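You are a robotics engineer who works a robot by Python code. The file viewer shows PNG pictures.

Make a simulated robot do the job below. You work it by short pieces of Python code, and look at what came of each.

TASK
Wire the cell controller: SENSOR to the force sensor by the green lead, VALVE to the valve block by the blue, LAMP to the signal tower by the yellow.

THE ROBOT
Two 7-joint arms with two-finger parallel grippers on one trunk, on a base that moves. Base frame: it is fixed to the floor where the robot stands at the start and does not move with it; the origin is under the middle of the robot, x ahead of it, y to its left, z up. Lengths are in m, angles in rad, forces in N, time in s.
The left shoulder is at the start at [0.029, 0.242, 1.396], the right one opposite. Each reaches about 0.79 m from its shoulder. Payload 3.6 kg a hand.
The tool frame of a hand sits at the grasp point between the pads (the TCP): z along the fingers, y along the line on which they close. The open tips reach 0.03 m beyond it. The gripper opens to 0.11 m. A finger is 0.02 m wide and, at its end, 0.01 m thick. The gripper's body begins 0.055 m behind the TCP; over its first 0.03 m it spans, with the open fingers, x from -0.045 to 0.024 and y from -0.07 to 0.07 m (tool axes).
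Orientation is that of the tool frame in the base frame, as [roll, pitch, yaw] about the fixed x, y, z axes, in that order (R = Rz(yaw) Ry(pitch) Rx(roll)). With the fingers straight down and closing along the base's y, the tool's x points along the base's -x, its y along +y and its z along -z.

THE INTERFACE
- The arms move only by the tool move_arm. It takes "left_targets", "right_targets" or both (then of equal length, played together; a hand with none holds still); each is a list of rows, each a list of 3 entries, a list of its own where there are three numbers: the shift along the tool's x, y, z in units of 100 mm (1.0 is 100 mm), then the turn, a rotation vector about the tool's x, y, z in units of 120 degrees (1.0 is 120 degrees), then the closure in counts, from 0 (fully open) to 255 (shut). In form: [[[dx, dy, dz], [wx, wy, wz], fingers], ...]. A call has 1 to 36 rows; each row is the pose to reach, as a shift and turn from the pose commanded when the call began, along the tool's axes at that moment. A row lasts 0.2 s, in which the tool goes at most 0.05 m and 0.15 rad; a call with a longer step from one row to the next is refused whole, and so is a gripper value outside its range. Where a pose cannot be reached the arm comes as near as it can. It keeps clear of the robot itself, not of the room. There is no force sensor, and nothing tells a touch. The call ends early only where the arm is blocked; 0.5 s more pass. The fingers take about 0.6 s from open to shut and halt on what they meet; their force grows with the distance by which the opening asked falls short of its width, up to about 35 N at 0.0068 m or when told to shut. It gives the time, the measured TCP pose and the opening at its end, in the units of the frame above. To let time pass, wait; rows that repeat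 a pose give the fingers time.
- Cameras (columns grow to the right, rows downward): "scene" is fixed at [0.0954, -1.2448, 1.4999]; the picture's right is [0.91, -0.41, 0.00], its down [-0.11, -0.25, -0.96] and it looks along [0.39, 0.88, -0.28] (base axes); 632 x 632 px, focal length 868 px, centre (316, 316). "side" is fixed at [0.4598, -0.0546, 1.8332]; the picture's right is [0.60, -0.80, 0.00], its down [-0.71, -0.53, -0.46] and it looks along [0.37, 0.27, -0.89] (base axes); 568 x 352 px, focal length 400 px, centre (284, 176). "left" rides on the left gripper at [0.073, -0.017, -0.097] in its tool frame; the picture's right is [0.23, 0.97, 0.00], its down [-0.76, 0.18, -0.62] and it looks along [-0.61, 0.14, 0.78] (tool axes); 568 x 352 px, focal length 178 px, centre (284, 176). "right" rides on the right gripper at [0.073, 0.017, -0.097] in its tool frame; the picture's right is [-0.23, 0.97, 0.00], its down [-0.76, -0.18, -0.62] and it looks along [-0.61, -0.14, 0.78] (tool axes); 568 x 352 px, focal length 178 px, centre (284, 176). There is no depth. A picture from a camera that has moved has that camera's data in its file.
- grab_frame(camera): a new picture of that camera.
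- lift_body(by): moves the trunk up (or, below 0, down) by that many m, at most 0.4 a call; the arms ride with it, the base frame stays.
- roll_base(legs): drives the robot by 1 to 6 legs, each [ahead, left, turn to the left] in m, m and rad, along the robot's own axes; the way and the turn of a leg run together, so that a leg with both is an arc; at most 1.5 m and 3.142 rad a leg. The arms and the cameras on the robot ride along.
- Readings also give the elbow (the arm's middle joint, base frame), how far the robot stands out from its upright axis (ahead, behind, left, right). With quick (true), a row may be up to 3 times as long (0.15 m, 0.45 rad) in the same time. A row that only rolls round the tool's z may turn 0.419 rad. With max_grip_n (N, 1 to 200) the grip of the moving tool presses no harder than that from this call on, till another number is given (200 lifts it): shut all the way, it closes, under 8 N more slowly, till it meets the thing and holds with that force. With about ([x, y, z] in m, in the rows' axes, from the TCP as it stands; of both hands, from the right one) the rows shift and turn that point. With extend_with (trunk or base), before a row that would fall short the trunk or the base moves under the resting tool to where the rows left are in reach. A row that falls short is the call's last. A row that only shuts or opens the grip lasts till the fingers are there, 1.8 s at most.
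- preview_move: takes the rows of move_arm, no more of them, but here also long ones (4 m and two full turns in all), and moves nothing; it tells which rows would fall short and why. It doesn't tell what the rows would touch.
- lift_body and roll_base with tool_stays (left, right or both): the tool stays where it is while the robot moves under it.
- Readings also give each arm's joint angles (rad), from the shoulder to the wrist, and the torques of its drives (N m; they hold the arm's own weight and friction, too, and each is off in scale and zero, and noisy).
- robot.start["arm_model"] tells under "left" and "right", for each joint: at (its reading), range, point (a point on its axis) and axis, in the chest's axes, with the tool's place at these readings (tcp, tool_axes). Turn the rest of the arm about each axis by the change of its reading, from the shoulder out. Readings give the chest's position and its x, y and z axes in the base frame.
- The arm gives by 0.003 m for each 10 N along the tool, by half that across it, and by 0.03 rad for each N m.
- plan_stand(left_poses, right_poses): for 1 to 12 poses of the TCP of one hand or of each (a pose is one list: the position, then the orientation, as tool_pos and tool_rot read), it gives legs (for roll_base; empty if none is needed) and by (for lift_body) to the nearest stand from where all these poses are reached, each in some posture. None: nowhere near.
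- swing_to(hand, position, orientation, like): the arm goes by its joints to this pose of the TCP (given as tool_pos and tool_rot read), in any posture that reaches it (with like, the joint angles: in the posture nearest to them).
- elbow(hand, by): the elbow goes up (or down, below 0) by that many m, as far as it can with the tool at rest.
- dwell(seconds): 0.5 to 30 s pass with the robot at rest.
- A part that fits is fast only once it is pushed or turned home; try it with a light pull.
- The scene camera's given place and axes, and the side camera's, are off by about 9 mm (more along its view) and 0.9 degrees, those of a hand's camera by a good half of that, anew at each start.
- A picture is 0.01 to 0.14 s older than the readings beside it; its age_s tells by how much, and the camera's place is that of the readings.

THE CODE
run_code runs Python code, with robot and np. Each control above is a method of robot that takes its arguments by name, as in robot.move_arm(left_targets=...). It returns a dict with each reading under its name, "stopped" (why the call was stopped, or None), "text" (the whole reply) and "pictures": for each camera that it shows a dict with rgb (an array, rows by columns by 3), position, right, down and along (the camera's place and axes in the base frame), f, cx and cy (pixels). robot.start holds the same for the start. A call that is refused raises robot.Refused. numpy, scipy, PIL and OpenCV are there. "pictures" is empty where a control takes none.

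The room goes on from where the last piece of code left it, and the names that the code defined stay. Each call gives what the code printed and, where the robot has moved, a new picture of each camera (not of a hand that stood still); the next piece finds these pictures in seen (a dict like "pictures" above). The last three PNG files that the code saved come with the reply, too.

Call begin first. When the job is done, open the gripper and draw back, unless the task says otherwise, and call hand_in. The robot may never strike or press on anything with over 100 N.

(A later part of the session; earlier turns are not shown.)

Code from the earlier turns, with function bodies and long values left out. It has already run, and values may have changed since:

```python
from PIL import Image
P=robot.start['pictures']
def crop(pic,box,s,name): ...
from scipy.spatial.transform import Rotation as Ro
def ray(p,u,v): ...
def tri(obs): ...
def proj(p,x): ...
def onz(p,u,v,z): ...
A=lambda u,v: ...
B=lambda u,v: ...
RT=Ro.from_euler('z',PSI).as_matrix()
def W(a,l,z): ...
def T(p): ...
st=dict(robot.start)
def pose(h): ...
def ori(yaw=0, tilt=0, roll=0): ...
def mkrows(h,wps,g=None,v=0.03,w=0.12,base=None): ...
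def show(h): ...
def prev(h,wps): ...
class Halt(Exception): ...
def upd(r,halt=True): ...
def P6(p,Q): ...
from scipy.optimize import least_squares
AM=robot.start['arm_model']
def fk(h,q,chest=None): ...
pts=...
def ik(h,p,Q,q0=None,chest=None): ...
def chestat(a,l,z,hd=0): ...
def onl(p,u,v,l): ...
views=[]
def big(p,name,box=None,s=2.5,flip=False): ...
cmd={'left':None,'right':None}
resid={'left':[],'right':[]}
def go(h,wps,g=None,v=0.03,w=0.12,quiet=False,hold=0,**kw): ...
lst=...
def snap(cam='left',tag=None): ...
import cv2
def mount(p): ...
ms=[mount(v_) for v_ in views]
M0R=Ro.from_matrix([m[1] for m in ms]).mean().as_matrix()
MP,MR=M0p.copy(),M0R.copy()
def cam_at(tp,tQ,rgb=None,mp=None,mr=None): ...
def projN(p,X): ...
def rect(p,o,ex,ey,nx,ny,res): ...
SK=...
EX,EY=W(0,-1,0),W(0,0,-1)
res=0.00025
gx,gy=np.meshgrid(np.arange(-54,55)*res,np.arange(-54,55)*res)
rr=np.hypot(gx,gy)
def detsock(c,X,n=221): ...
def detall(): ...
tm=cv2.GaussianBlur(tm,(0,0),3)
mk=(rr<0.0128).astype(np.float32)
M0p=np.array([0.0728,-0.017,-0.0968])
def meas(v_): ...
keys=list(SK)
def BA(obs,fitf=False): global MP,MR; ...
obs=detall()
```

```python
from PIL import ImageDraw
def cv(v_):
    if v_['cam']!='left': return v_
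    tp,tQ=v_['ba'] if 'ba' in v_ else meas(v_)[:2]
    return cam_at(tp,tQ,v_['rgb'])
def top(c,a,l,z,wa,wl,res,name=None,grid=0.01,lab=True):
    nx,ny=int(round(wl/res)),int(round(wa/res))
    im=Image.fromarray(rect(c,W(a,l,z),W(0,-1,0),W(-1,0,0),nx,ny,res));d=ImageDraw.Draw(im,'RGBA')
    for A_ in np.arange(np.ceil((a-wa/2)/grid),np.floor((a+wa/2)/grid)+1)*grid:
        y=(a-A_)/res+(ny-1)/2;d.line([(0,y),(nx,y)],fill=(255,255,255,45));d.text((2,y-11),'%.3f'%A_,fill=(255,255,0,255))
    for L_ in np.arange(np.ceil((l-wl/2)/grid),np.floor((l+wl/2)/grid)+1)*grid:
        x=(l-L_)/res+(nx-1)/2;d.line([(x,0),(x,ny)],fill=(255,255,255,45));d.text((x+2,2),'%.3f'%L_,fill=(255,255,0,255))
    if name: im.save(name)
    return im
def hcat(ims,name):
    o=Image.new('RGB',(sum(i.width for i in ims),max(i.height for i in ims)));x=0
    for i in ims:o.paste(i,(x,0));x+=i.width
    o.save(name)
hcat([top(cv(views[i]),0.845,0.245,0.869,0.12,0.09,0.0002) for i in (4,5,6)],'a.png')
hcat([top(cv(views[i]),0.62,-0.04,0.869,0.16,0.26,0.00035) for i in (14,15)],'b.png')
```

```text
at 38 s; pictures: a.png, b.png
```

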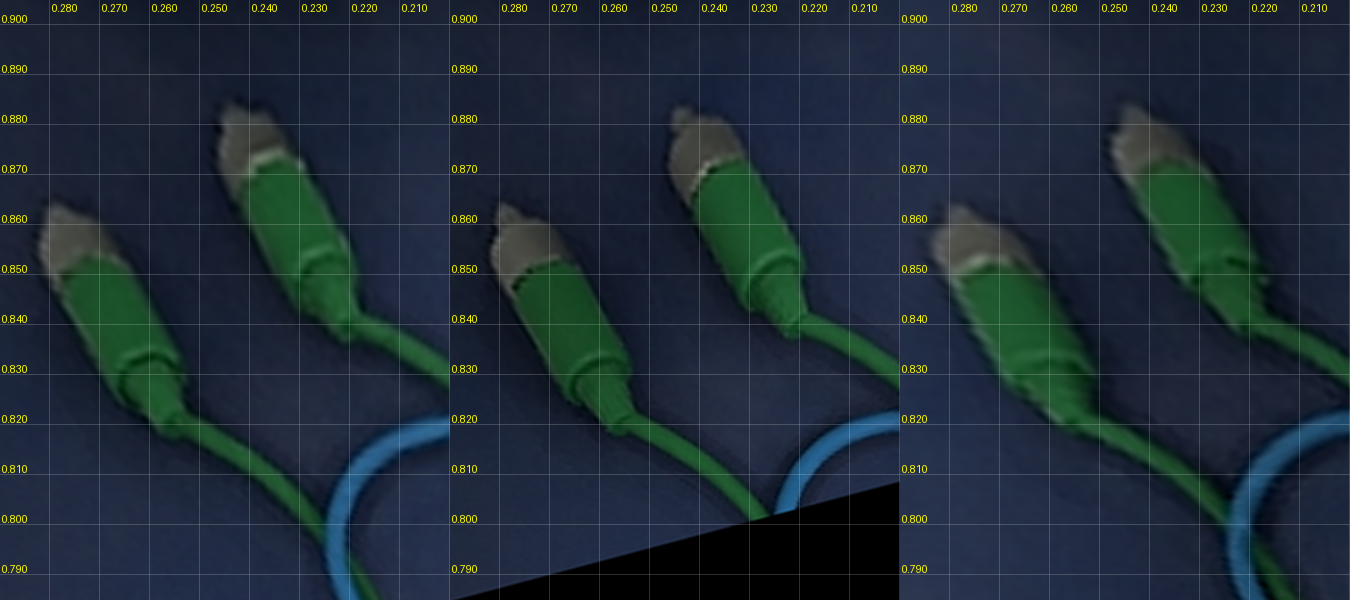

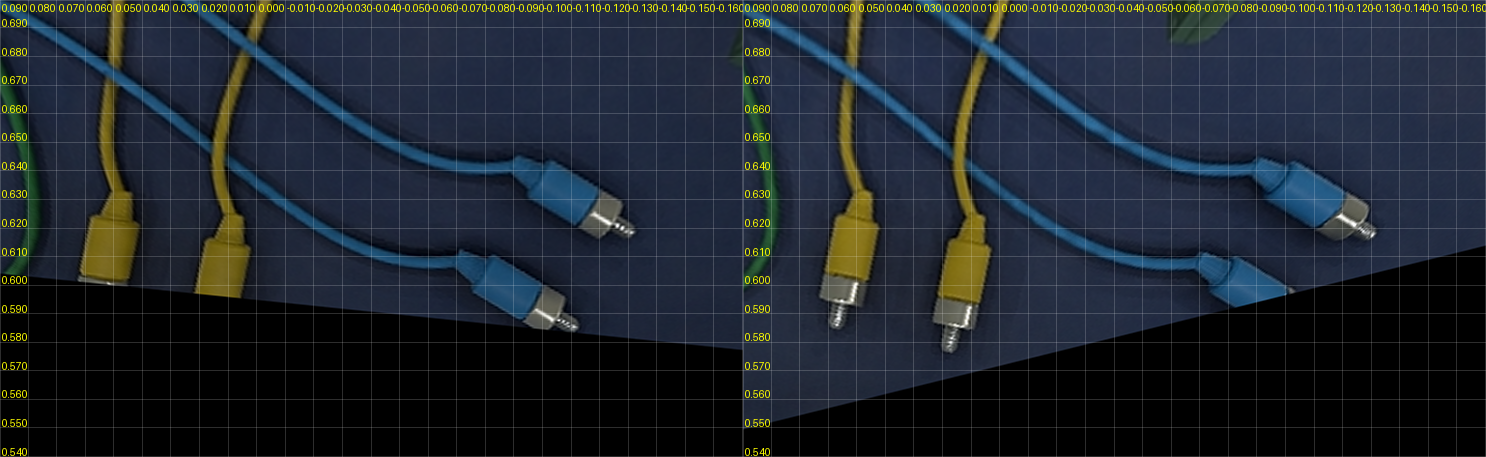

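```python
from scipy.optimize import minimize
DIM=dict(pin=0.009,rp=0.0025,col=0.009,rc=0.0073,body=0.022,rb=0.0076,boot=0.009,r1=0.005,r2=0.0035)
def segs(D):
    s1=D['pin'];s2=s1+D['col'];s3=s2+D['body'];s4=s3+D['boot']
    return [(0,0.0015,D['rp']*0.5,D['rp'],1),(0.0015,s1,D['rp'],D['rp'],1),(s1,s2,D['rc'],D['rc'],1),(s2,s3,D['rb'],D['rb'],2),(s3,s4,D['r1'],D['r2'],2)]
th=np.linspace(0,2*np.pi,32,endpoint=False)
def hulls(c,tip,ax,D=None):
    e1=np.cross(ax,[0,0,1.]);e1/=np.linalg.norm(e1);e2=np.cross(ax,e1);ci=np.outer(np.cos(th),e1)+np.outer(np.sin(th),e2);out=[]
    sc=(tip-c['position'])@ax
    for s0,s1,r0,r1,k in segs(D or DIM):
        uv=projN(c,np.r_[tip-ax*s0+ci*r0,tip-ax*s1+ci*r1]).astype(np.float32)
        out.append((max(s0-sc,sc-s1,0),cv2.convexHull(uv)[:,0],k))
    out.sort(key=lambda x:-x[0]);return out
def axis(yaw,pit=0): return W(np.cos(yaw)*np.cos(pit),np.sin(yaw)*np.cos(pit),np.sin(pit))
def render(c,tip,ax,box,D=None,ss=10):
    x0,y0,x1,y1=box;im=np.zeros(((y1-y0)*ss,(x1-x0)*ss),np.uint8)
    for _,h,k in hulls(c,tip,ax,D): cv2.fillConvexPoly(im,np.round((((h-[x0,y0])*ss)-0.5)*16).astype(np.int32),int(k),8,4)
    return [cv2.resize((im==k).astype(np.float32),(x1-x0,y1-y0),interpolation=cv2.INTER_AREA) for k in (0,1,2)]
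def feat(rgb):
    f=rgb.astype(np.float32);s=f.sum(2,keepdims=True)+25
    return np.concatenate([f/s,0.15*np.log(s)/3],2)
def prep(c,tip,ax,pad=4):
    uv=np.concatenate([h for _,h,_ in hulls(c,tip,ax)]);lo=np.maximum(np.floor(uv.min(0))-pad-2,0).astype(int);hi=np.minimum(np.ceil(uv.max(0))+pad+2,[568,352]).astype(int)
    box=(lo[0],lo[1],hi[0],hi[1]);m=render(c,tip,ax,box)
    w=cv2.dilate((m[0]<0.5).astype(np.uint8),cv2.getStructuringElement(cv2.MORPH_ELLIPSE,(2*pad+1,2*pad+1)))
    e=projN(c,tip-ax*0.052)-lo;rad=0.006*177.5/((tip-c['position'])@c['along']);cv2.circle(w,(int(e[0]),int(e[1])),int(rad+1),0,-1)
    return box,w>0,feat(c['rgb'][lo[1]:hi[1],lo[0]:hi[0]])
def rsd(c,pr,tip,ax,D=None):
    box,w,F=pr;m=render(c,tip,ax,box,D);Am=np.stack([cv2.GaussianBlur(x,(0,0),0.5)[w] for x in m],1);Y=F[w]
    co=np.linalg.solve(Am.T@Am+1e-3*np.eye(3),Am.T@Y);return (Am@co-Y).ravel()
def lsq(f,x0,h,it=12):
    x=np.array(x0,float);h=np.array(h,float);r=f(x)
    for _ in range(it):
        J=np.stack([(f(x+h*e)-f(x-h*e))/2 for e in np.eye(len(x))],1)
        d=-np.linalg.solve(J.T@J+1e-6*np.eye(len(x)),J.T@r)*h;best=None
        for k in (0.5,1,2,3):
            r2=f(x+k*d)
            if r2@r2<r@r and (best is None or r2@r2<best[1]@best[1]): best=(k,r2)
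        if best is None: break
        x=x+best[0]*d;r=best[1]
    return x,r
def overlay(c,tip,ax,s=8,pad=14,D=None,extra=()):
    hs=hulls(c,tip,ax,D);uv=np.concatenate([h for _,h,_ in hs]);lo=(uv.min(0)-pad).astype(int);hi=(uv.max(0)+pad).astype(int)
    im=Image.fromarray(c['rgb']).crop((*lo,*hi));im=im.resize((im.width*s,im.height*s),Image.BICUBIC);d=ImageDraw.Draw(im)
    for _,h,k in hs: q=[tuple(x) for x in (h-lo)*s];d.line(q+q[:1],fill=(255,60,60))
    for X in extra: u=(projN(c,X)-lo)*s;d.ellipse([u[0]-2,u[1]-2,u[0]+2,u[1]+2],outline=(255,255,0))
    return im
ZP=0.8685
def fitplug(cs,a,l,yaw,z=None,name=None,free=False):
    x=np.array([a,l,np.radians(yaw),ZP if z is None else z,0.]);n=5 if free else 3
    for rep in range(3):
        prs=[prep(c,W(x[0],x[1],x[3]),axis(x[2],x[4])) for c in cs]
        def f(y):
            y=np.r_[y,x[n:]];return np.concatenate([rsd(c,pr,W(y[0],y[1],y[3]),axis(y[2],y[4])) for c,pr in zip(cs,prs)])
        y,r=lsq(f,x[:n],[4e-4,4e-4,0.015,4e-4,0.015][:n]);x[:n]=y
    print('tip a %.4f l %.4f yaw %.1f z %.4f pitch %.1f rms %.4f'%(x[0],x[1],np.degrees(x[2]),x[3],np.degrees(x[4]),np.sqrt(np.mean(r**2))))
    tip,ax=W(x[0],x[1],x[3]),axis(x[2],x[4])
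    if name: hcat([overlay(c,tip,ax) for c in cs],name)
    return tip,ax
G2=fitplug([cv(views[i]) for i in (2,4,5,6,8)],0.884,0.244,28,name='a.png',free=True)
G1=fitplug([cv(views[i]) for i in (2,4,5,6)],0.864,0.279,28,free=True)
B2=fitplug([cv(views[i]) for i in (14,15)],0.618,-0.132,-120,name='b.png',free=True)
Y2=fitplug([cv(views[i]) for i in (15,)],0.576,0.018,172,name='c.png')
```

```text
tip a 0.8827 l 0.2447 yaw 30.3 z 0.8678 pitch 0.6 rms 0.0276
tip a 0.8635 l 0.2804 yaw 30.6 z 0.8675 pitch 0.1 rms 0.0298
tip a 0.6180 l -0.1322 yaw -121.2 z 0.8671 pitch 2.7 rms 0.0220
tip a 0.5767 l 0.0184 yaw 168.3 z 0.8685 pitch 0.0 rms 0.0252
at 38 s; pictures: b.png, c.png
```

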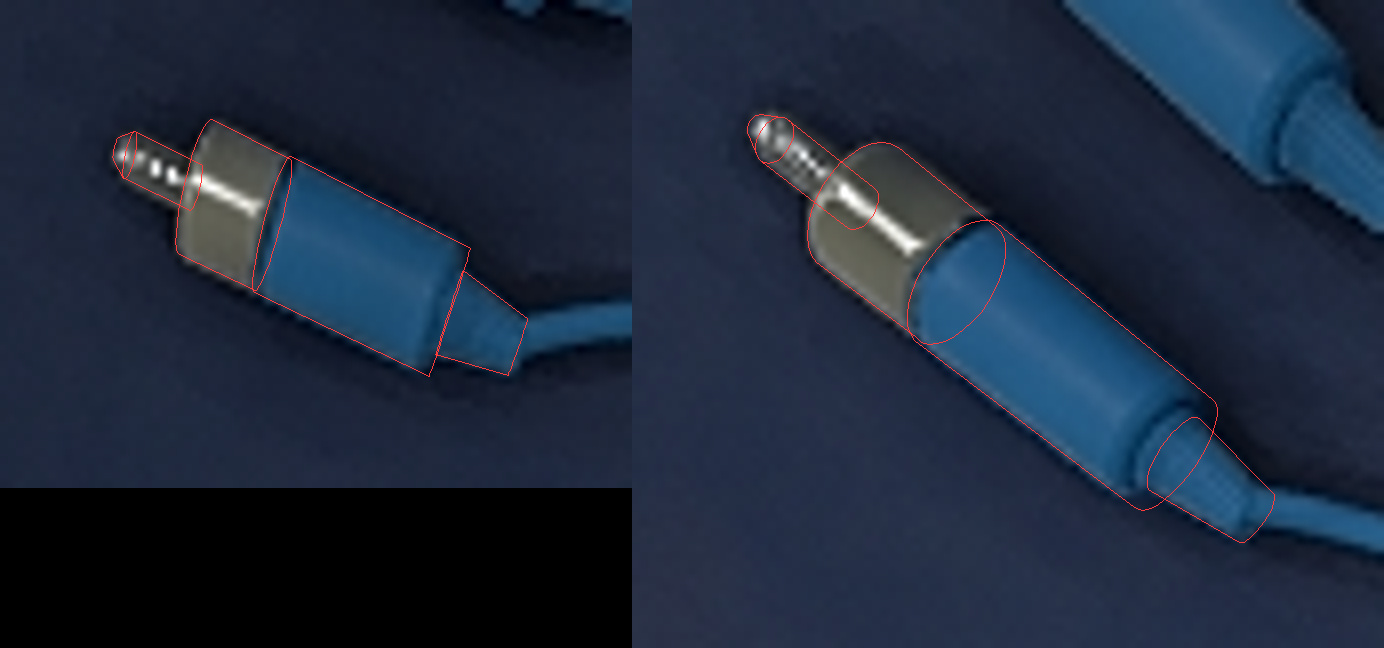

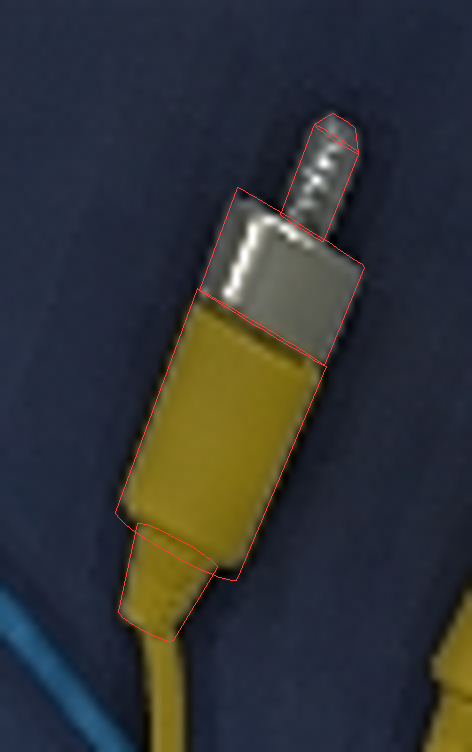

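```python
def resync(h,n=12):
    m=np.mean(resid[h][-n:],0);p,Q=cmd[h];cmd[h]=(p+RT@m[:3],Ro.from_rotvec(RT@m[3:]).as_matrix()@Q);resid[h][:]=[x-m for x in resid[h]];print('resync',m)
resync('left',15)
ZP=0.8675;ZT=0.860
def G(gap): return int(round(255*(1-gap/0.11)))
def yawof(ax): t=T(ax);return np.degrees(np.arctan2(t[1],t[0]))
def grasp_pose(pl,tilt=25,clear=0.0008,s=None):
    tip,ax=pl;t=np.radians(tilt);h=np.array([ax[0],ax[1],0]);h/=np.linalg.norm(h)
    s=0.029+0.0235*np.sin(t) if s is None else s
    p=tip-h*s;p[2]=ZT+clear+0.03*np.cos(t)+0.01*abs(np.sin(t))
    return p,ori(yawof(ax),tilt)
gp,gQ=grasp_pose(G2);print(T(gp))
up=np.array([0,0,1.])
prev('left',[(W(0.75,0.13,0.98),ori(15,15)),(gp+up*0.04,gQ),(gp,gQ)])
go('left',[(W(0.75,0.13,0.98),ori(15,15)),(gp+up*0.035,gQ)],g=G(0.034))
p=snap()
def fingers(c,tp,tQ,gap):
    return [tp+tQ@np.array([x,sg*gap/2,z]) for x in(-0.01,0.01) for sg in(-1,1) for z in (0.03,0.02,0.01,0.0)]
c=cv(p);g2=fitplug([c],*T(G2[0])[:2],yawof(G2[1]))
overlay(c,*g2,s=8,pad=50,extra=fingers(c,*meas(p)[:2],st['left_finger_gap'])).save('a.png')
```

```text
resync [ 0.0015  0.001   0.001   0.0036 -0.004   0.0043]
[0.8491 0.2251 0.8922]
every row is in reach
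left T [0.848  0.2272 0.9285] yaw 30.3 tilt 24.7 roll 0.1 gap 0.0339 elb [0.489 0.183 1.092] q [0.747, 0.726, -0.428, 1.204, 1.049, -1.576, 1.077] t 40.5
   err mm [-1.1  2.1  1.3] deg [-0.08  0.31 -0.02]
tip a 0.8819 l 0.2446 yaw 29.5 z 0.8675 pitch 0.0 rms 0.0239
at 40 s; pictures: scene, left, side, a.png
```

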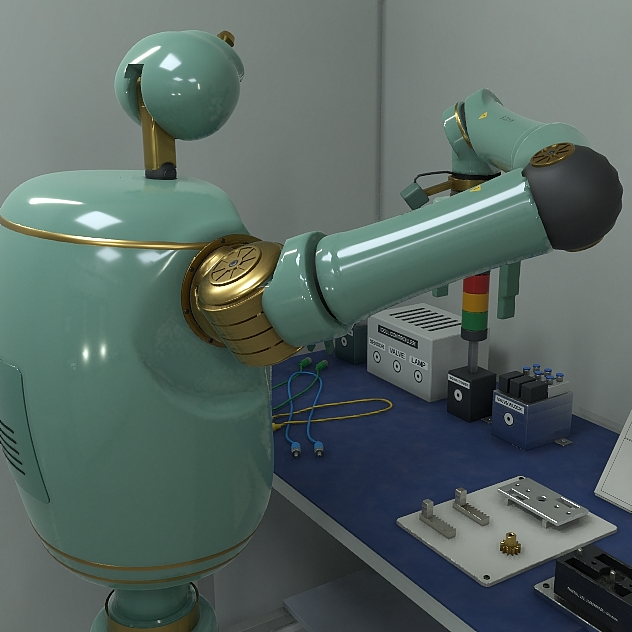

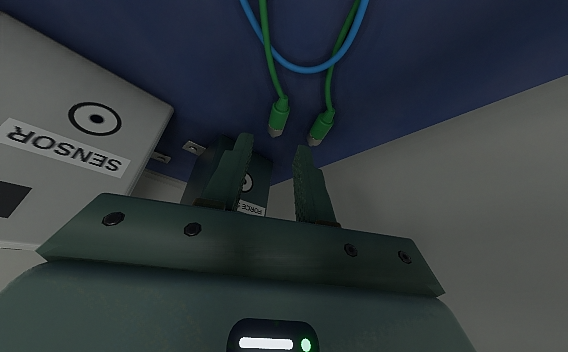

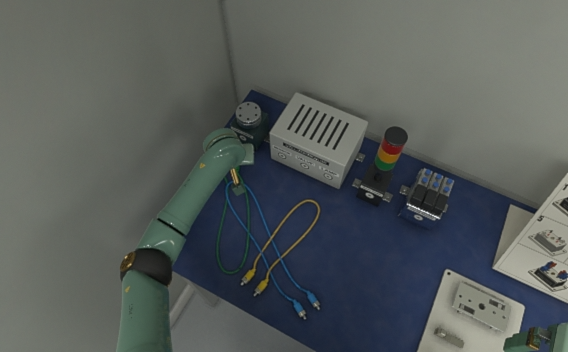

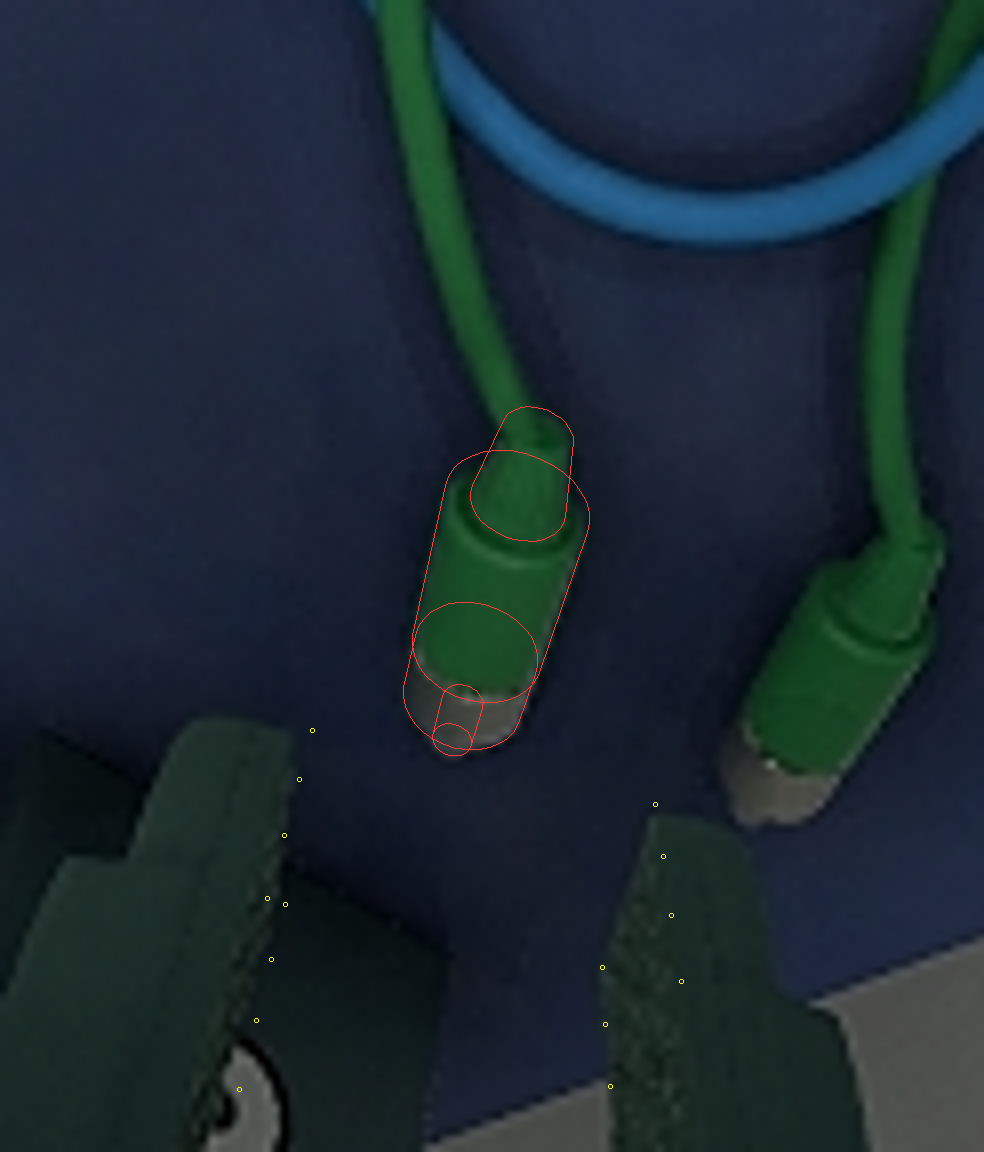

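```python
go('left',[(gp,gQ)],v=0.01)
p0=snap();c=cv(p0)
def setgrip(h,g,n=1,**kw):
    base=cmd[h] or pose(h)
    return go(h,[base],g=g,hold=n-1,**kw)
im0=overlay(c,*g2,s=7,pad=30,extra=fingers(c,*meas(p0)[:2],st['left_finger_gap']))
setgrip('left',255,max_grip_n=30)
p1=snap();c=cv(p1)
hcat([im0,overlay(c,*g2,s=7,pad=30,extra=fingers(c,*meas(p1)[:2],st['left_finger_gap']))],'a.png')
```

```text
left T [0.8489 0.2249 0.8921] yaw 30.2 tilt 25.0 roll 0.1 gap 0.0339 elb [0.488 0.172 1.083] q [0.726, 0.689, -0.45, 1.115, 0.977, -1.447, 1.021] t 41.7
   err mm [-0.2 -0.1 -0.1] deg [ 0.11  0.08 -0.17]
left T [0.8521 0.2266 0.8931] yaw 30.2 tilt 24.9 roll 0.1 gap 0.0135 elb [0.491 0.174 1.078] q [0.733, 0.688, -0.452, 1.11, 0.977, -1.449, 1.018] t 42.8
   err mm [3.  1.6 0.9] deg [ 0.05  0.18 -0.17]
at 43 s; pictures: scene, left, side, a.png
```

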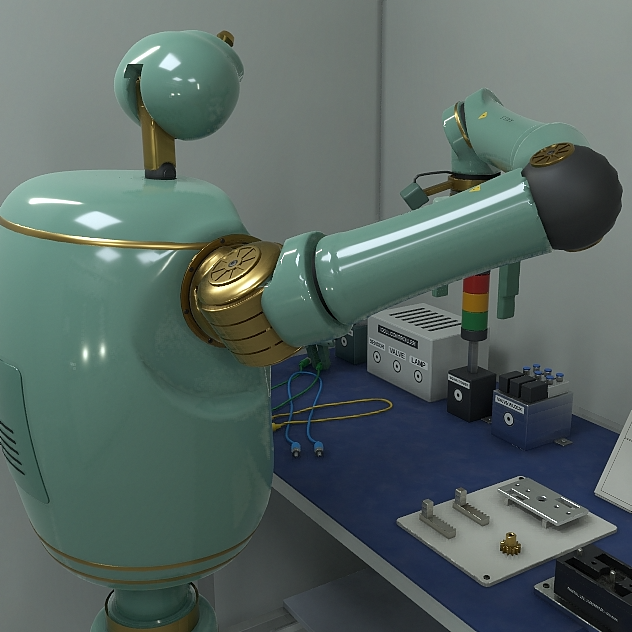

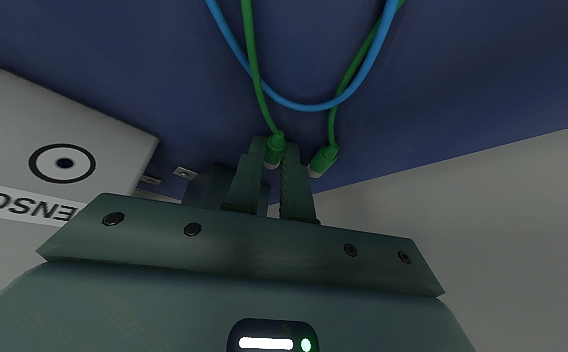

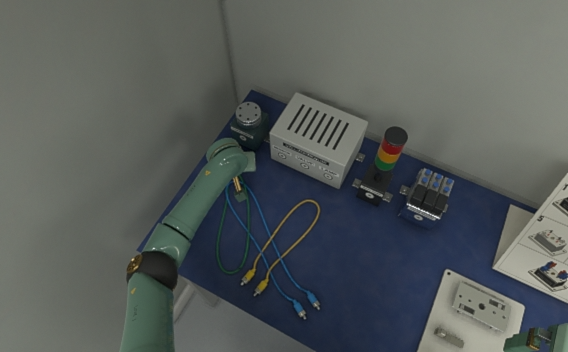

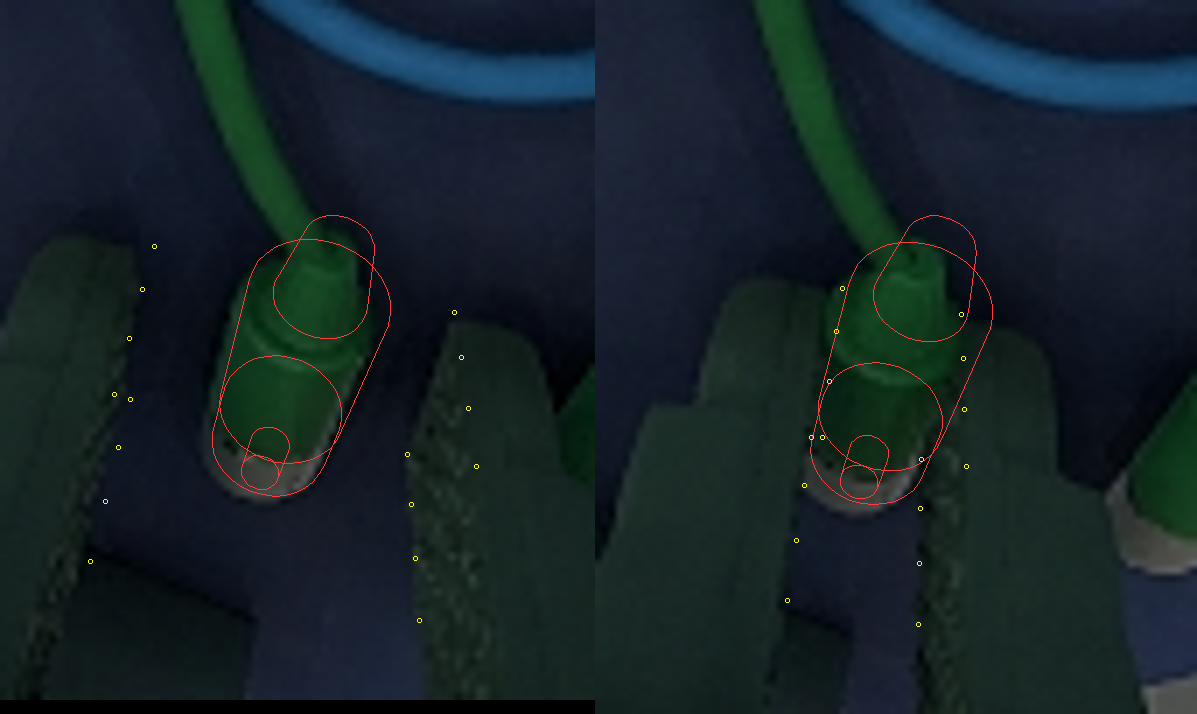

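```python
YS=-0.8
NS=axis(np.radians(YS))
def held_from(pl,tp,tQ):
    t=tQ.T@(pl[0]-tp);a=tQ.T@pl[1];t[1]=0;a[1]=0;return t,a/np.linalg.norm(a)
H=held_from(G2,*meas(p0)[:2]);print(H,np.degrees(np.arctan2(H[1][2],-H[1][0])))
def tool_for(H,tip,yaw,pit=0):
    tl=np.degrees(np.arctan2(H[1][2],-H[1][0]));Q=ori(yaw,tl+pit);return tip-Q@H[0],Q
H=(H[0],np.array([-np.cos(np.radians(25)),0,np.sin(np.radians(25))]))
go('left',[(gp+up*0.04-W(0.005,0,0),gQ),tool_for(H,SK['SENSOR']-NS*0.02,YS)],v=0.015,w=0.08)
p2=snap();c=cv(p2);tp,tQ=meas(p2)[:2]
overlay(c,tp+tQ@H[0],tQ@H[1],s=8,pad=40,extra=[SK['SENSOR']]).save('a.png')
show('right')
```

```text
(array([-0.0246,  0.    ,  0.0385]), array([-0.9113,  0.    ,  0.4117])) 24.310464138953574
left T [0.8678 0.1238 0.9298] yaw -1.2 tilt 25.1 roll -0.3 gap 0.0135 elb [0.501 0.165 1.079] q [0.757, 0.656, -0.492, 1.293, 1.171, -1.524, 0.644] t 45.2
   err mm [-0.6 -0.9  0. ] deg [-0.34 -0.09 -0.36]
right T [ 0.6361 -0.4578  1.2304] yaw -0.5 tilt -0.0 roll 0.1 gap 0.1101 elb [ 0.502 -0.711  1.381] q [2.215, 0.85, -1.703, 2.054, -1.792, 2.037, -2.628] t 45.2
at 45 s; pictures: scene, left, side, a.png
```

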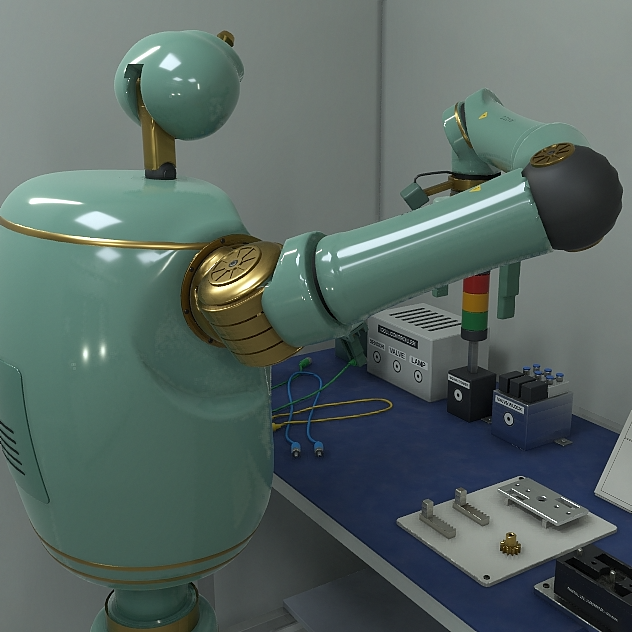

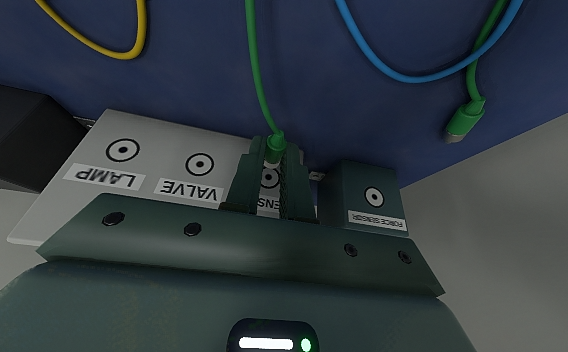

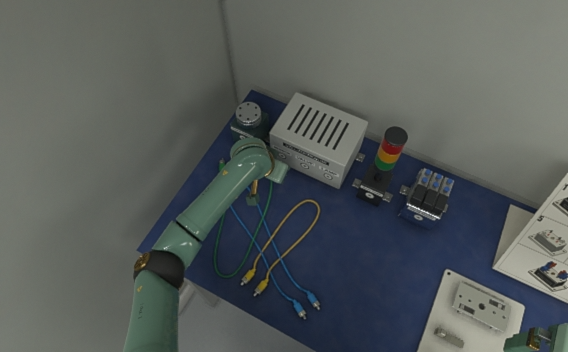

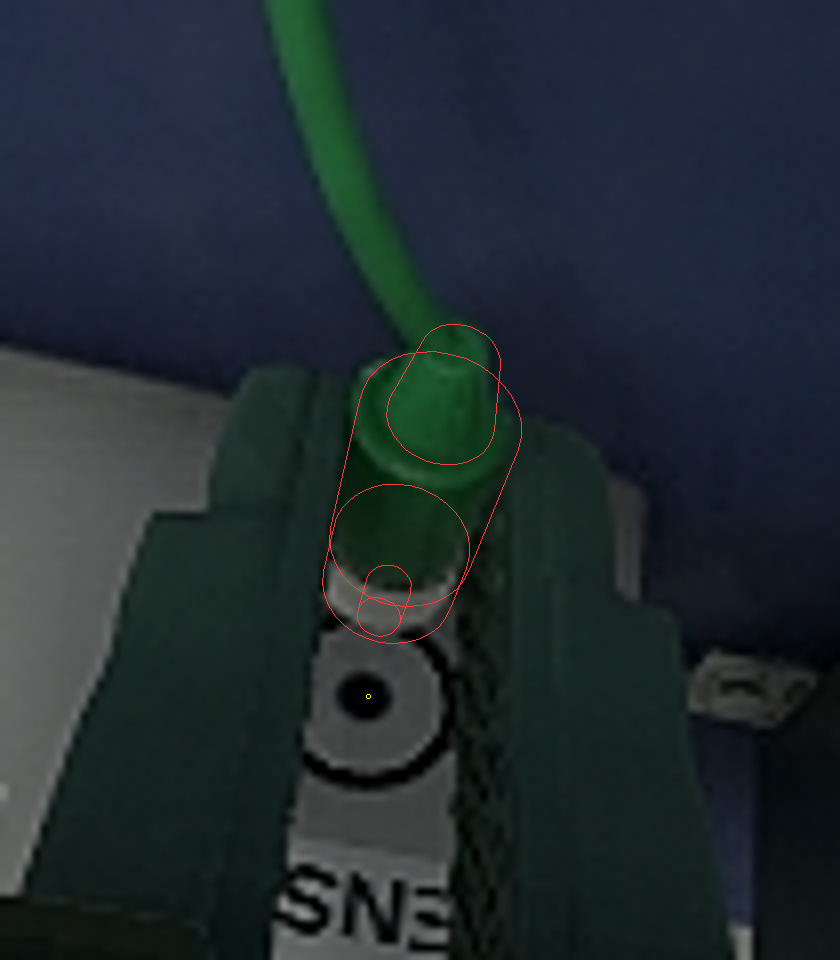

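```python
prev('right',[(W(0.60,-0.50,1.42),ori(0,20))])
go('right',[(W(0.60,-0.50,1.42),ori(0,20))])
ps=snap('scene')
def calfixed(p,pts):
    def mk_(x):
        C=Ro.from_rotvec(x[3:]).as_matrix()@Ro.from_matrix(np.array([p['right'],p['down'],p['along']]).T).as_matrix()
        return dict(p,position=p['position']+x[:3],right=C[:,0],down=C[:,1],along=C[:,2])
    s=least_squares(lambda x:np.r_[x[:3]/0.008,x[3:]/0.012,np.concatenate([(projN(mk_(x),X)-uv)/sg for X,uv,sg in pts])],np.zeros(6))
    print(s.x,s.fun[6:].round(1));return mk_(s.x)
S0=dict(P['scene'])
rough=[(SK[k],np.array(A(*pts[k][0])[1:]),0.5) for k in SK]
SC=calfixed(S0,rough)
fine=[]
for k in SK:
    Xd,s,_,_=detsock(SC,SK[k]);fine.append((SK[k],projN(SC,Xd),0.1));print(k,round(s,2),T(Xd-SK[k]))
SC=calfixed(S0,fine)
for pl in (B2,Y2,G1):
    t_,a_=fitplug([SC],*T(pl[0])[:2],yawof(pl[1]));fine.append((pl[0],projN(SC,t_),0.5))
SC=calfixed(S0,fine)
def scene(p): return dict(SC,rgb=p['rgb'])
overlay(scene(ps),tp+tQ@H[0],tQ@H[1],s=14,pad=25,extra=[SK['SENSOR']]).save('a.png')
```

```text
every row is in reach
right T [ 0.6004 -0.5011  1.4197] yaw -0.2 tilt 20.0 roll 0.2 gap 0.1101 elb [ 0.416 -0.721  1.452] q [2.71, 0.895, -1.669, 1.878, -1.878, 2.361, -2.988] t 47.1
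   err mm [ 0.4 -1.1 -0.3] deg [ 0.19  0.   -0.18]
Traceback (most recent call last):
  File "code19", line 12, in <module>
    rough=[(SK[k],np.array(A(*pts[k][0])[1:]),0.5) for k in SK]
                              ~~~^^^
TypeError: list indices must be integers or slices, not str
at 47 s; pictures: scene, right, side
```

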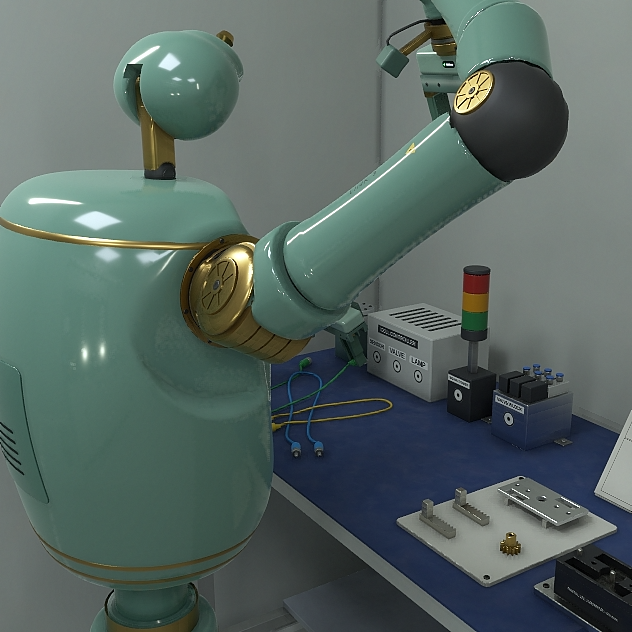

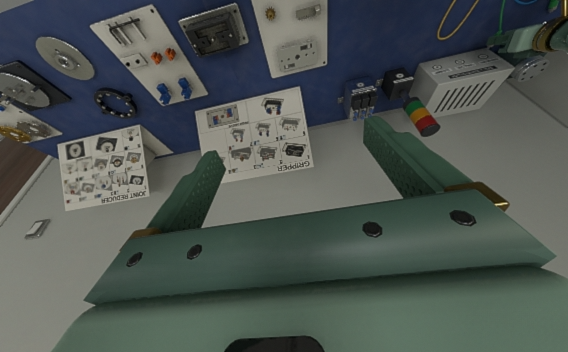

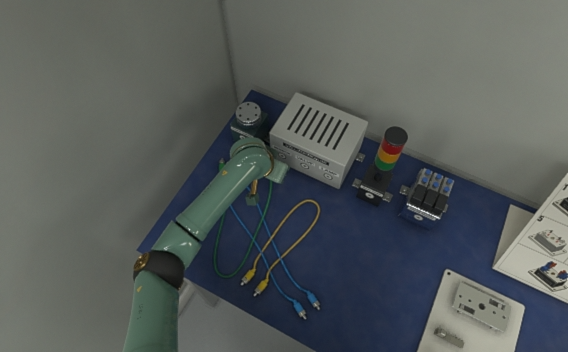

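```python
sp={'fs':(434,320),'SENSOR':(549,374),'VALVE':(619,407),'LAMP':(693,442),'tower':(833,508),'vb':(1010,591)}
rough=[(SK[k],np.array(A(*sp[k])[1:]),0.5) for k in SK]
SC=calfixed(S0,rough)
fine=[]
for k in SK:
    Xd,s,_,_=detsock(SC,SK[k]);fine.append((SK[k],projN(SC,Xd),0.1));print(k,round(s,2),T(Xd-SK[k]))
SC=calfixed(S0,fine)
for pl in (B2,Y2,G1):
    t_,a_=fitplug([SC],*T(pl[0])[:2],yawof(pl[1]));fine.append((pl[0],projN(SC,t_),0.5))
SC=calfixed(S0,fine)
def scene(p): return dict(SC,rgb=p['rgb'])
overlay(scene(ps),tp+tQ@H[0],tQ@H[1],s=14,pad=25,extra=[SK['SENSOR']]).save('a.png')
```

```text
[-0.0022  0.0051 -0.0008 -0.0043  0.0031  0.0084] [ 0.   0.   0.   0.1 -0.   0.1  0.2  0.   0.2 -0.1 -0.4 -0.1]
fs 0.93 [ 0.     -0.0002  0.0002]
SENSOR 0.88 [ 0.     -0.0002  0.    ]
VALVE 0.87 [ 0.     -0.0003  0.0002]
LAMP 0.86 [ 0.     -0.0003  0.    ]
tower 0.97 [ 0.     -0.0003  0.    ]
vb 0.95 [ 0.     -0.0008  0.    ]
[ 0.0005  0.0074 -0.0024 -0.0042  0.0028  0.0093] [-0.3  0.2 -0.1 -0.6  0.   0.7  0.3 -0.3  0.7  0.2 -0.6 -0.1]
Traceback (most recent call last):
  File "code20", line 10, in <module>
    t_,a_=fitplug([SC],*T(pl[0])[:2],yawof(pl[1]));fine.append((pl[0],projN(SC,t_),0.5))
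          ~~~~~~~^^^^^^^^^^^^^^^^^^^^^^^^^^^^^^^^^
  File "code15", line 53, in fitplug
    prs=[prep(c,W(x[0],x[1],x[3]),axis(x[2],x[4])) for c in cs]
         ~~~~^^^^^^^^^^^^^^^^^^^^^^^^^^^^^^^^^^^^^
  File "code15", line 25, in prep
    box=(lo[0],lo[1],hi[0],hi[1]);m=render(c,tip,ax,box)
                                    ~~~~~~^^^^^^^^^^^^^^
  File "code15", line 17, in render
    x0,y0,x1,y1=box;im=np.zeros(((y1-y0)*ss,(x1-x0)*ss),np.uint8)
                       ~~~~~~~~^^^^^^^^^^^^^^^^^^^^^^^^^^^^^^^^^^
ValueError: negative dimensions are not allowed
at 47 s; pictures: none, as the robot has not moved
```

```python
def prep(c,tip,ax,pad=4):
    uv=np.concatenate([h for _,h,_ in hulls(c,tip,ax)]);lo=np.maximum(np.floor(uv.min(0))-pad-2,0).astype(int);hi=np.minimum(np.ceil(uv.max(0))+pad+2,c['rgb'].shape[1::-1]).astype(int)
    box=(lo[0],lo[1],hi[0],hi[1]);m=render(c,tip,ax,box)
    w=cv2.dilate((m[0]<0.5).astype(np.uint8),cv2.getStructuringElement(cv2.MORPH_ELLIPSE,(2*pad+1,2*pad+1)))
    e=projN(c,tip-ax*0.052)-lo;rad=0.006*c['f']/((tip-c['position'])@c['along']);cv2.circle(w,(int(e[0]),int(e[1])),int(rad+1),0,-1)
    return box,w>0,feat(c['rgb'][lo[1]:hi[1],lo[0]:hi[0]])
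for pl in (B2,Y2,G1):
    t_,a_=fitplug([SC],*T(pl[0])[:2],yawof(pl[1]));print(T(pl[0]))
def scene(p): return dict(SC,rgb=p['rgb'])
im=overlay(scene(ps),tp+tQ@H[0],tQ@H[1],s=12,pad=16,extra=[SK['SENSOR']])
def plain(c,X,r,s):
    u=projN(c,X).astype(int);im=Image.fromarray(c['rgb']).crop((u[0]-r,u[1]-r,u[0]+r,u[1]+r));return im.resize((2*r*s,2*r*s),Image.BICUBIC)
hcat([im,plain(scene(ps),tp+tQ@H[0],25,12)],'a.png')
```

```text
tip a 0.6146 l -0.1354 yaw -117.6 z 0.8675 pitch 0.0 rms 0.0186
[ 0.618  -0.1322  0.8671]
tip a 0.5773 l 0.0246 yaw 151.5 z 0.8675 pitch 0.0 rms 0.0686
[0.5767 0.0184 0.8685]
tip a 0.8603 l 0.2773 yaw 31.2 z 0.8675 pitch 0.0 rms 0.0212
[0.8635 0.2804 0.8675]
at 47 s; pictures: a.png
```

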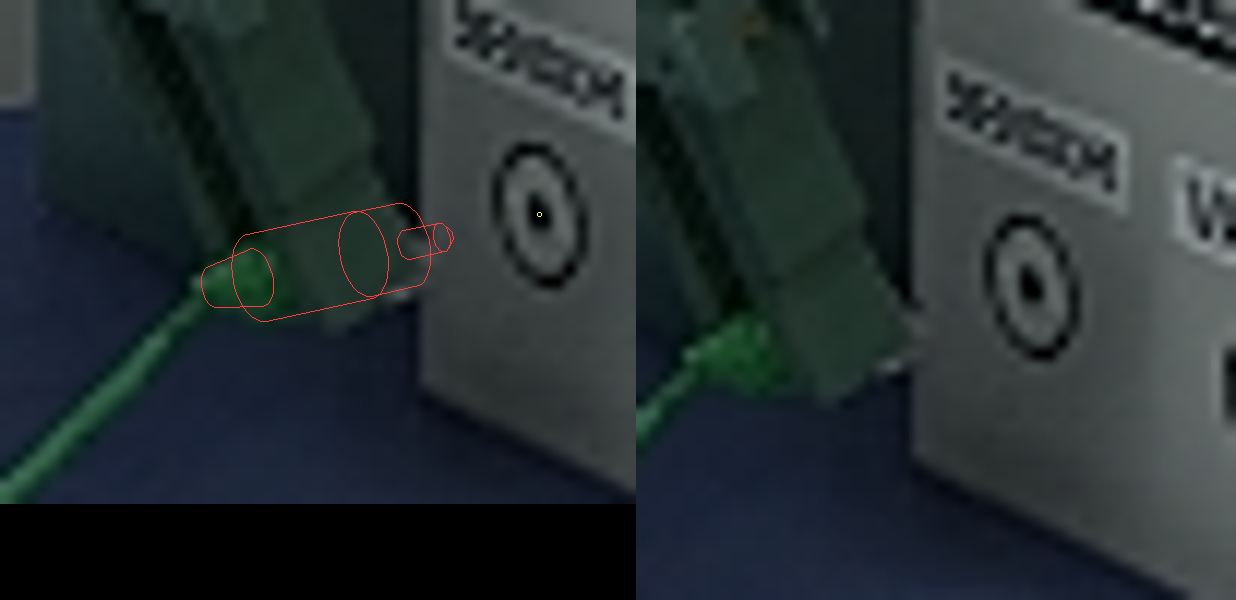

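```python
go('left',[tool_for(H,SK['SENSOR']-NS*0.05,YS)],v=0.015)
path=[(W(0.68,-0.35,1.20),ori(35,25)),(W(0.78,-0.15,1.05),ori(70,35)),(W(0.82,-0.02,0.95),ori(82,40))]
prev('right',path)
q=None
for p_,Q_ in path:
    q,e1,e2=ik('right',p_,Q_,q);print(q.round(2),round(e1,4),round(e2,3),[T(x).round(2) for x in fk('right',q)[2][3:6]])
```

```text
left T [0.8346 0.124  0.929 ] yaw -0.9 tilt 25.0 roll -0.3 gap 0.0134 elb [0.472 0.186 1.076] q [0.654, 0.731, -0.469, 1.457, 1.197, -1.548, 0.728] t 48.0
   err mm [-3.8 -1.1 -0.8] deg [-0.29 -0.03 -0.1 ]
right hand would fall short: row 10, 11, 12, 13 (row 10: joint 7 at its end (1 is at the shoulder); short by 0.052 m and 0.14 rad; the last pose is in reach with the trunk moved by -0.2 m; with extend_with the robot looks for a place from which the rows are in reach)
[ 2.    0.7  -1.57  2.15 -2.02  1.57 -2.74] 0.0 0.0 [array([ 0.55, -0.68,  1.35]), array([ 0.59, -0.59,  1.36]), array([ 0.61, -0.4 ,  1.37])]
[ 1.94  0.03 -2.17  1.48 -1.57  0.47 -2.97] 0.0022 0.101 [array([ 0.62, -0.48,  1.34]), array([ 0.67, -0.41,  1.3 ]), array([ 0.72, -0.25,  1.2 ])]
[ 1.52 -0.37 -2.24  0.8  -1.7   0.22 -2.97] 0.0136 0.354 [array([ 0.59, -0.36,  1.21]), array([ 0.65, -0.3 ,  1.17]), array([ 0.73, -0.15,  1.07])]
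at 48 s; pictures: scene, left, side
```

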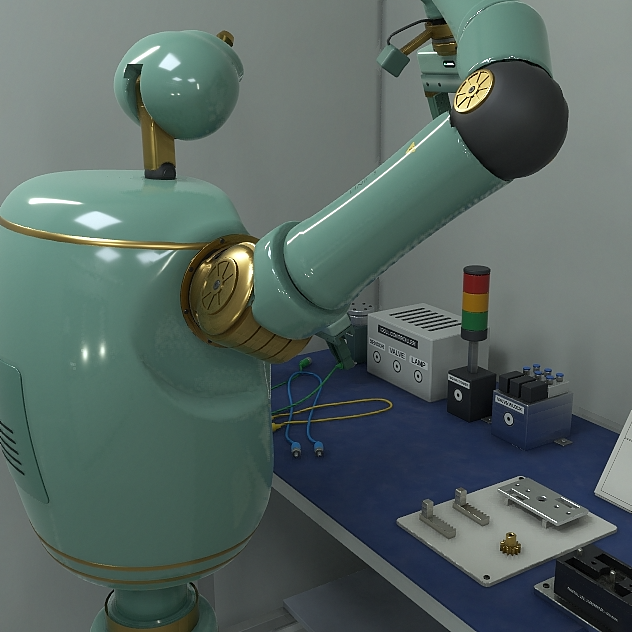

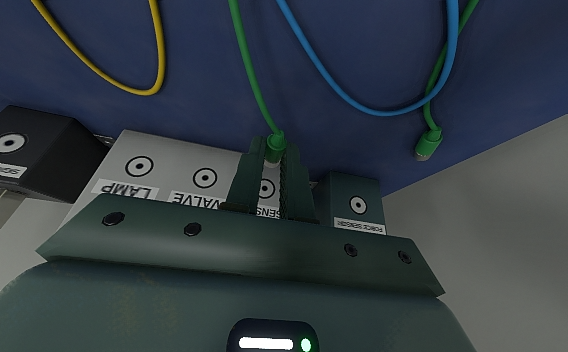

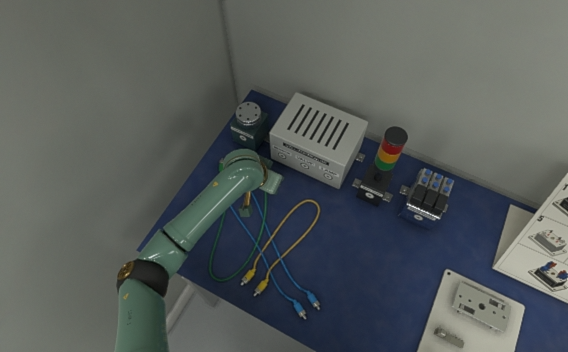

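```python
rng=np.random.default_rng(0)
def iks(h,p,Q,n=25):
    rg=np.array(AM[h]['range']);out=[]
    for i in range(n):
        q0=rng.uniform(rg[:,0],rg[:,1])*np.array([0.5,0.5,0.5,1,1,1,1])
        q,e1,e2=ik(h,p,Q,q0)
        if e1<0.001 and e2<0.01: out.append(q)
    return out
for q in iks('right',*path[-1]):
    print(q.round(2),T(fk('right',q)[2][3]).round(2),end=' | ')
    q2=q
    for pp in path[1::-1]: q2,e1,e2=ik('right',*pp,q2)
    print(q2.round(2),round(e1,3))
```

```text
at 48 s; pictures: none, as the robot has not moved
```

```python
go('left',[tool_for(H,W(0.85,0.085,0.895),-36)],v=0.015,w=0.08)
p3=snap();ps=snap('scene');tp,tQ=meas(p3)[:2]
im=overlay(scene(ps),tp+tQ@H[0],tQ@H[1],s=12,pad=16)
hcat([im,plain(scene(ps),tp+tQ@(H[0]-0.025*H[1]),25,14)],'a.png')
hcat([overlay(cv(p3),tp+tQ@H[0],tQ@H[1],s=14,pad=10),plain(cv(p3),tp+tQ@(H[0]-0.025*H[1]),28,14)],'b.png')
```

```text
left T [0.8179 0.106  0.9189] yaw -36.0 tilt 25.0 roll -0.0 gap 0.0134 elb [0.465 0.197 1.082] q [0.642, 0.773, -0.469, 1.4, 1.497, -1.506, 0.01] t 50.1
   err mm [-0.9 -1.7 -0.6] deg [-0.05 -0.01 -0.03]
at 50 s; pictures: scene, left, side, a.png, b.png
```

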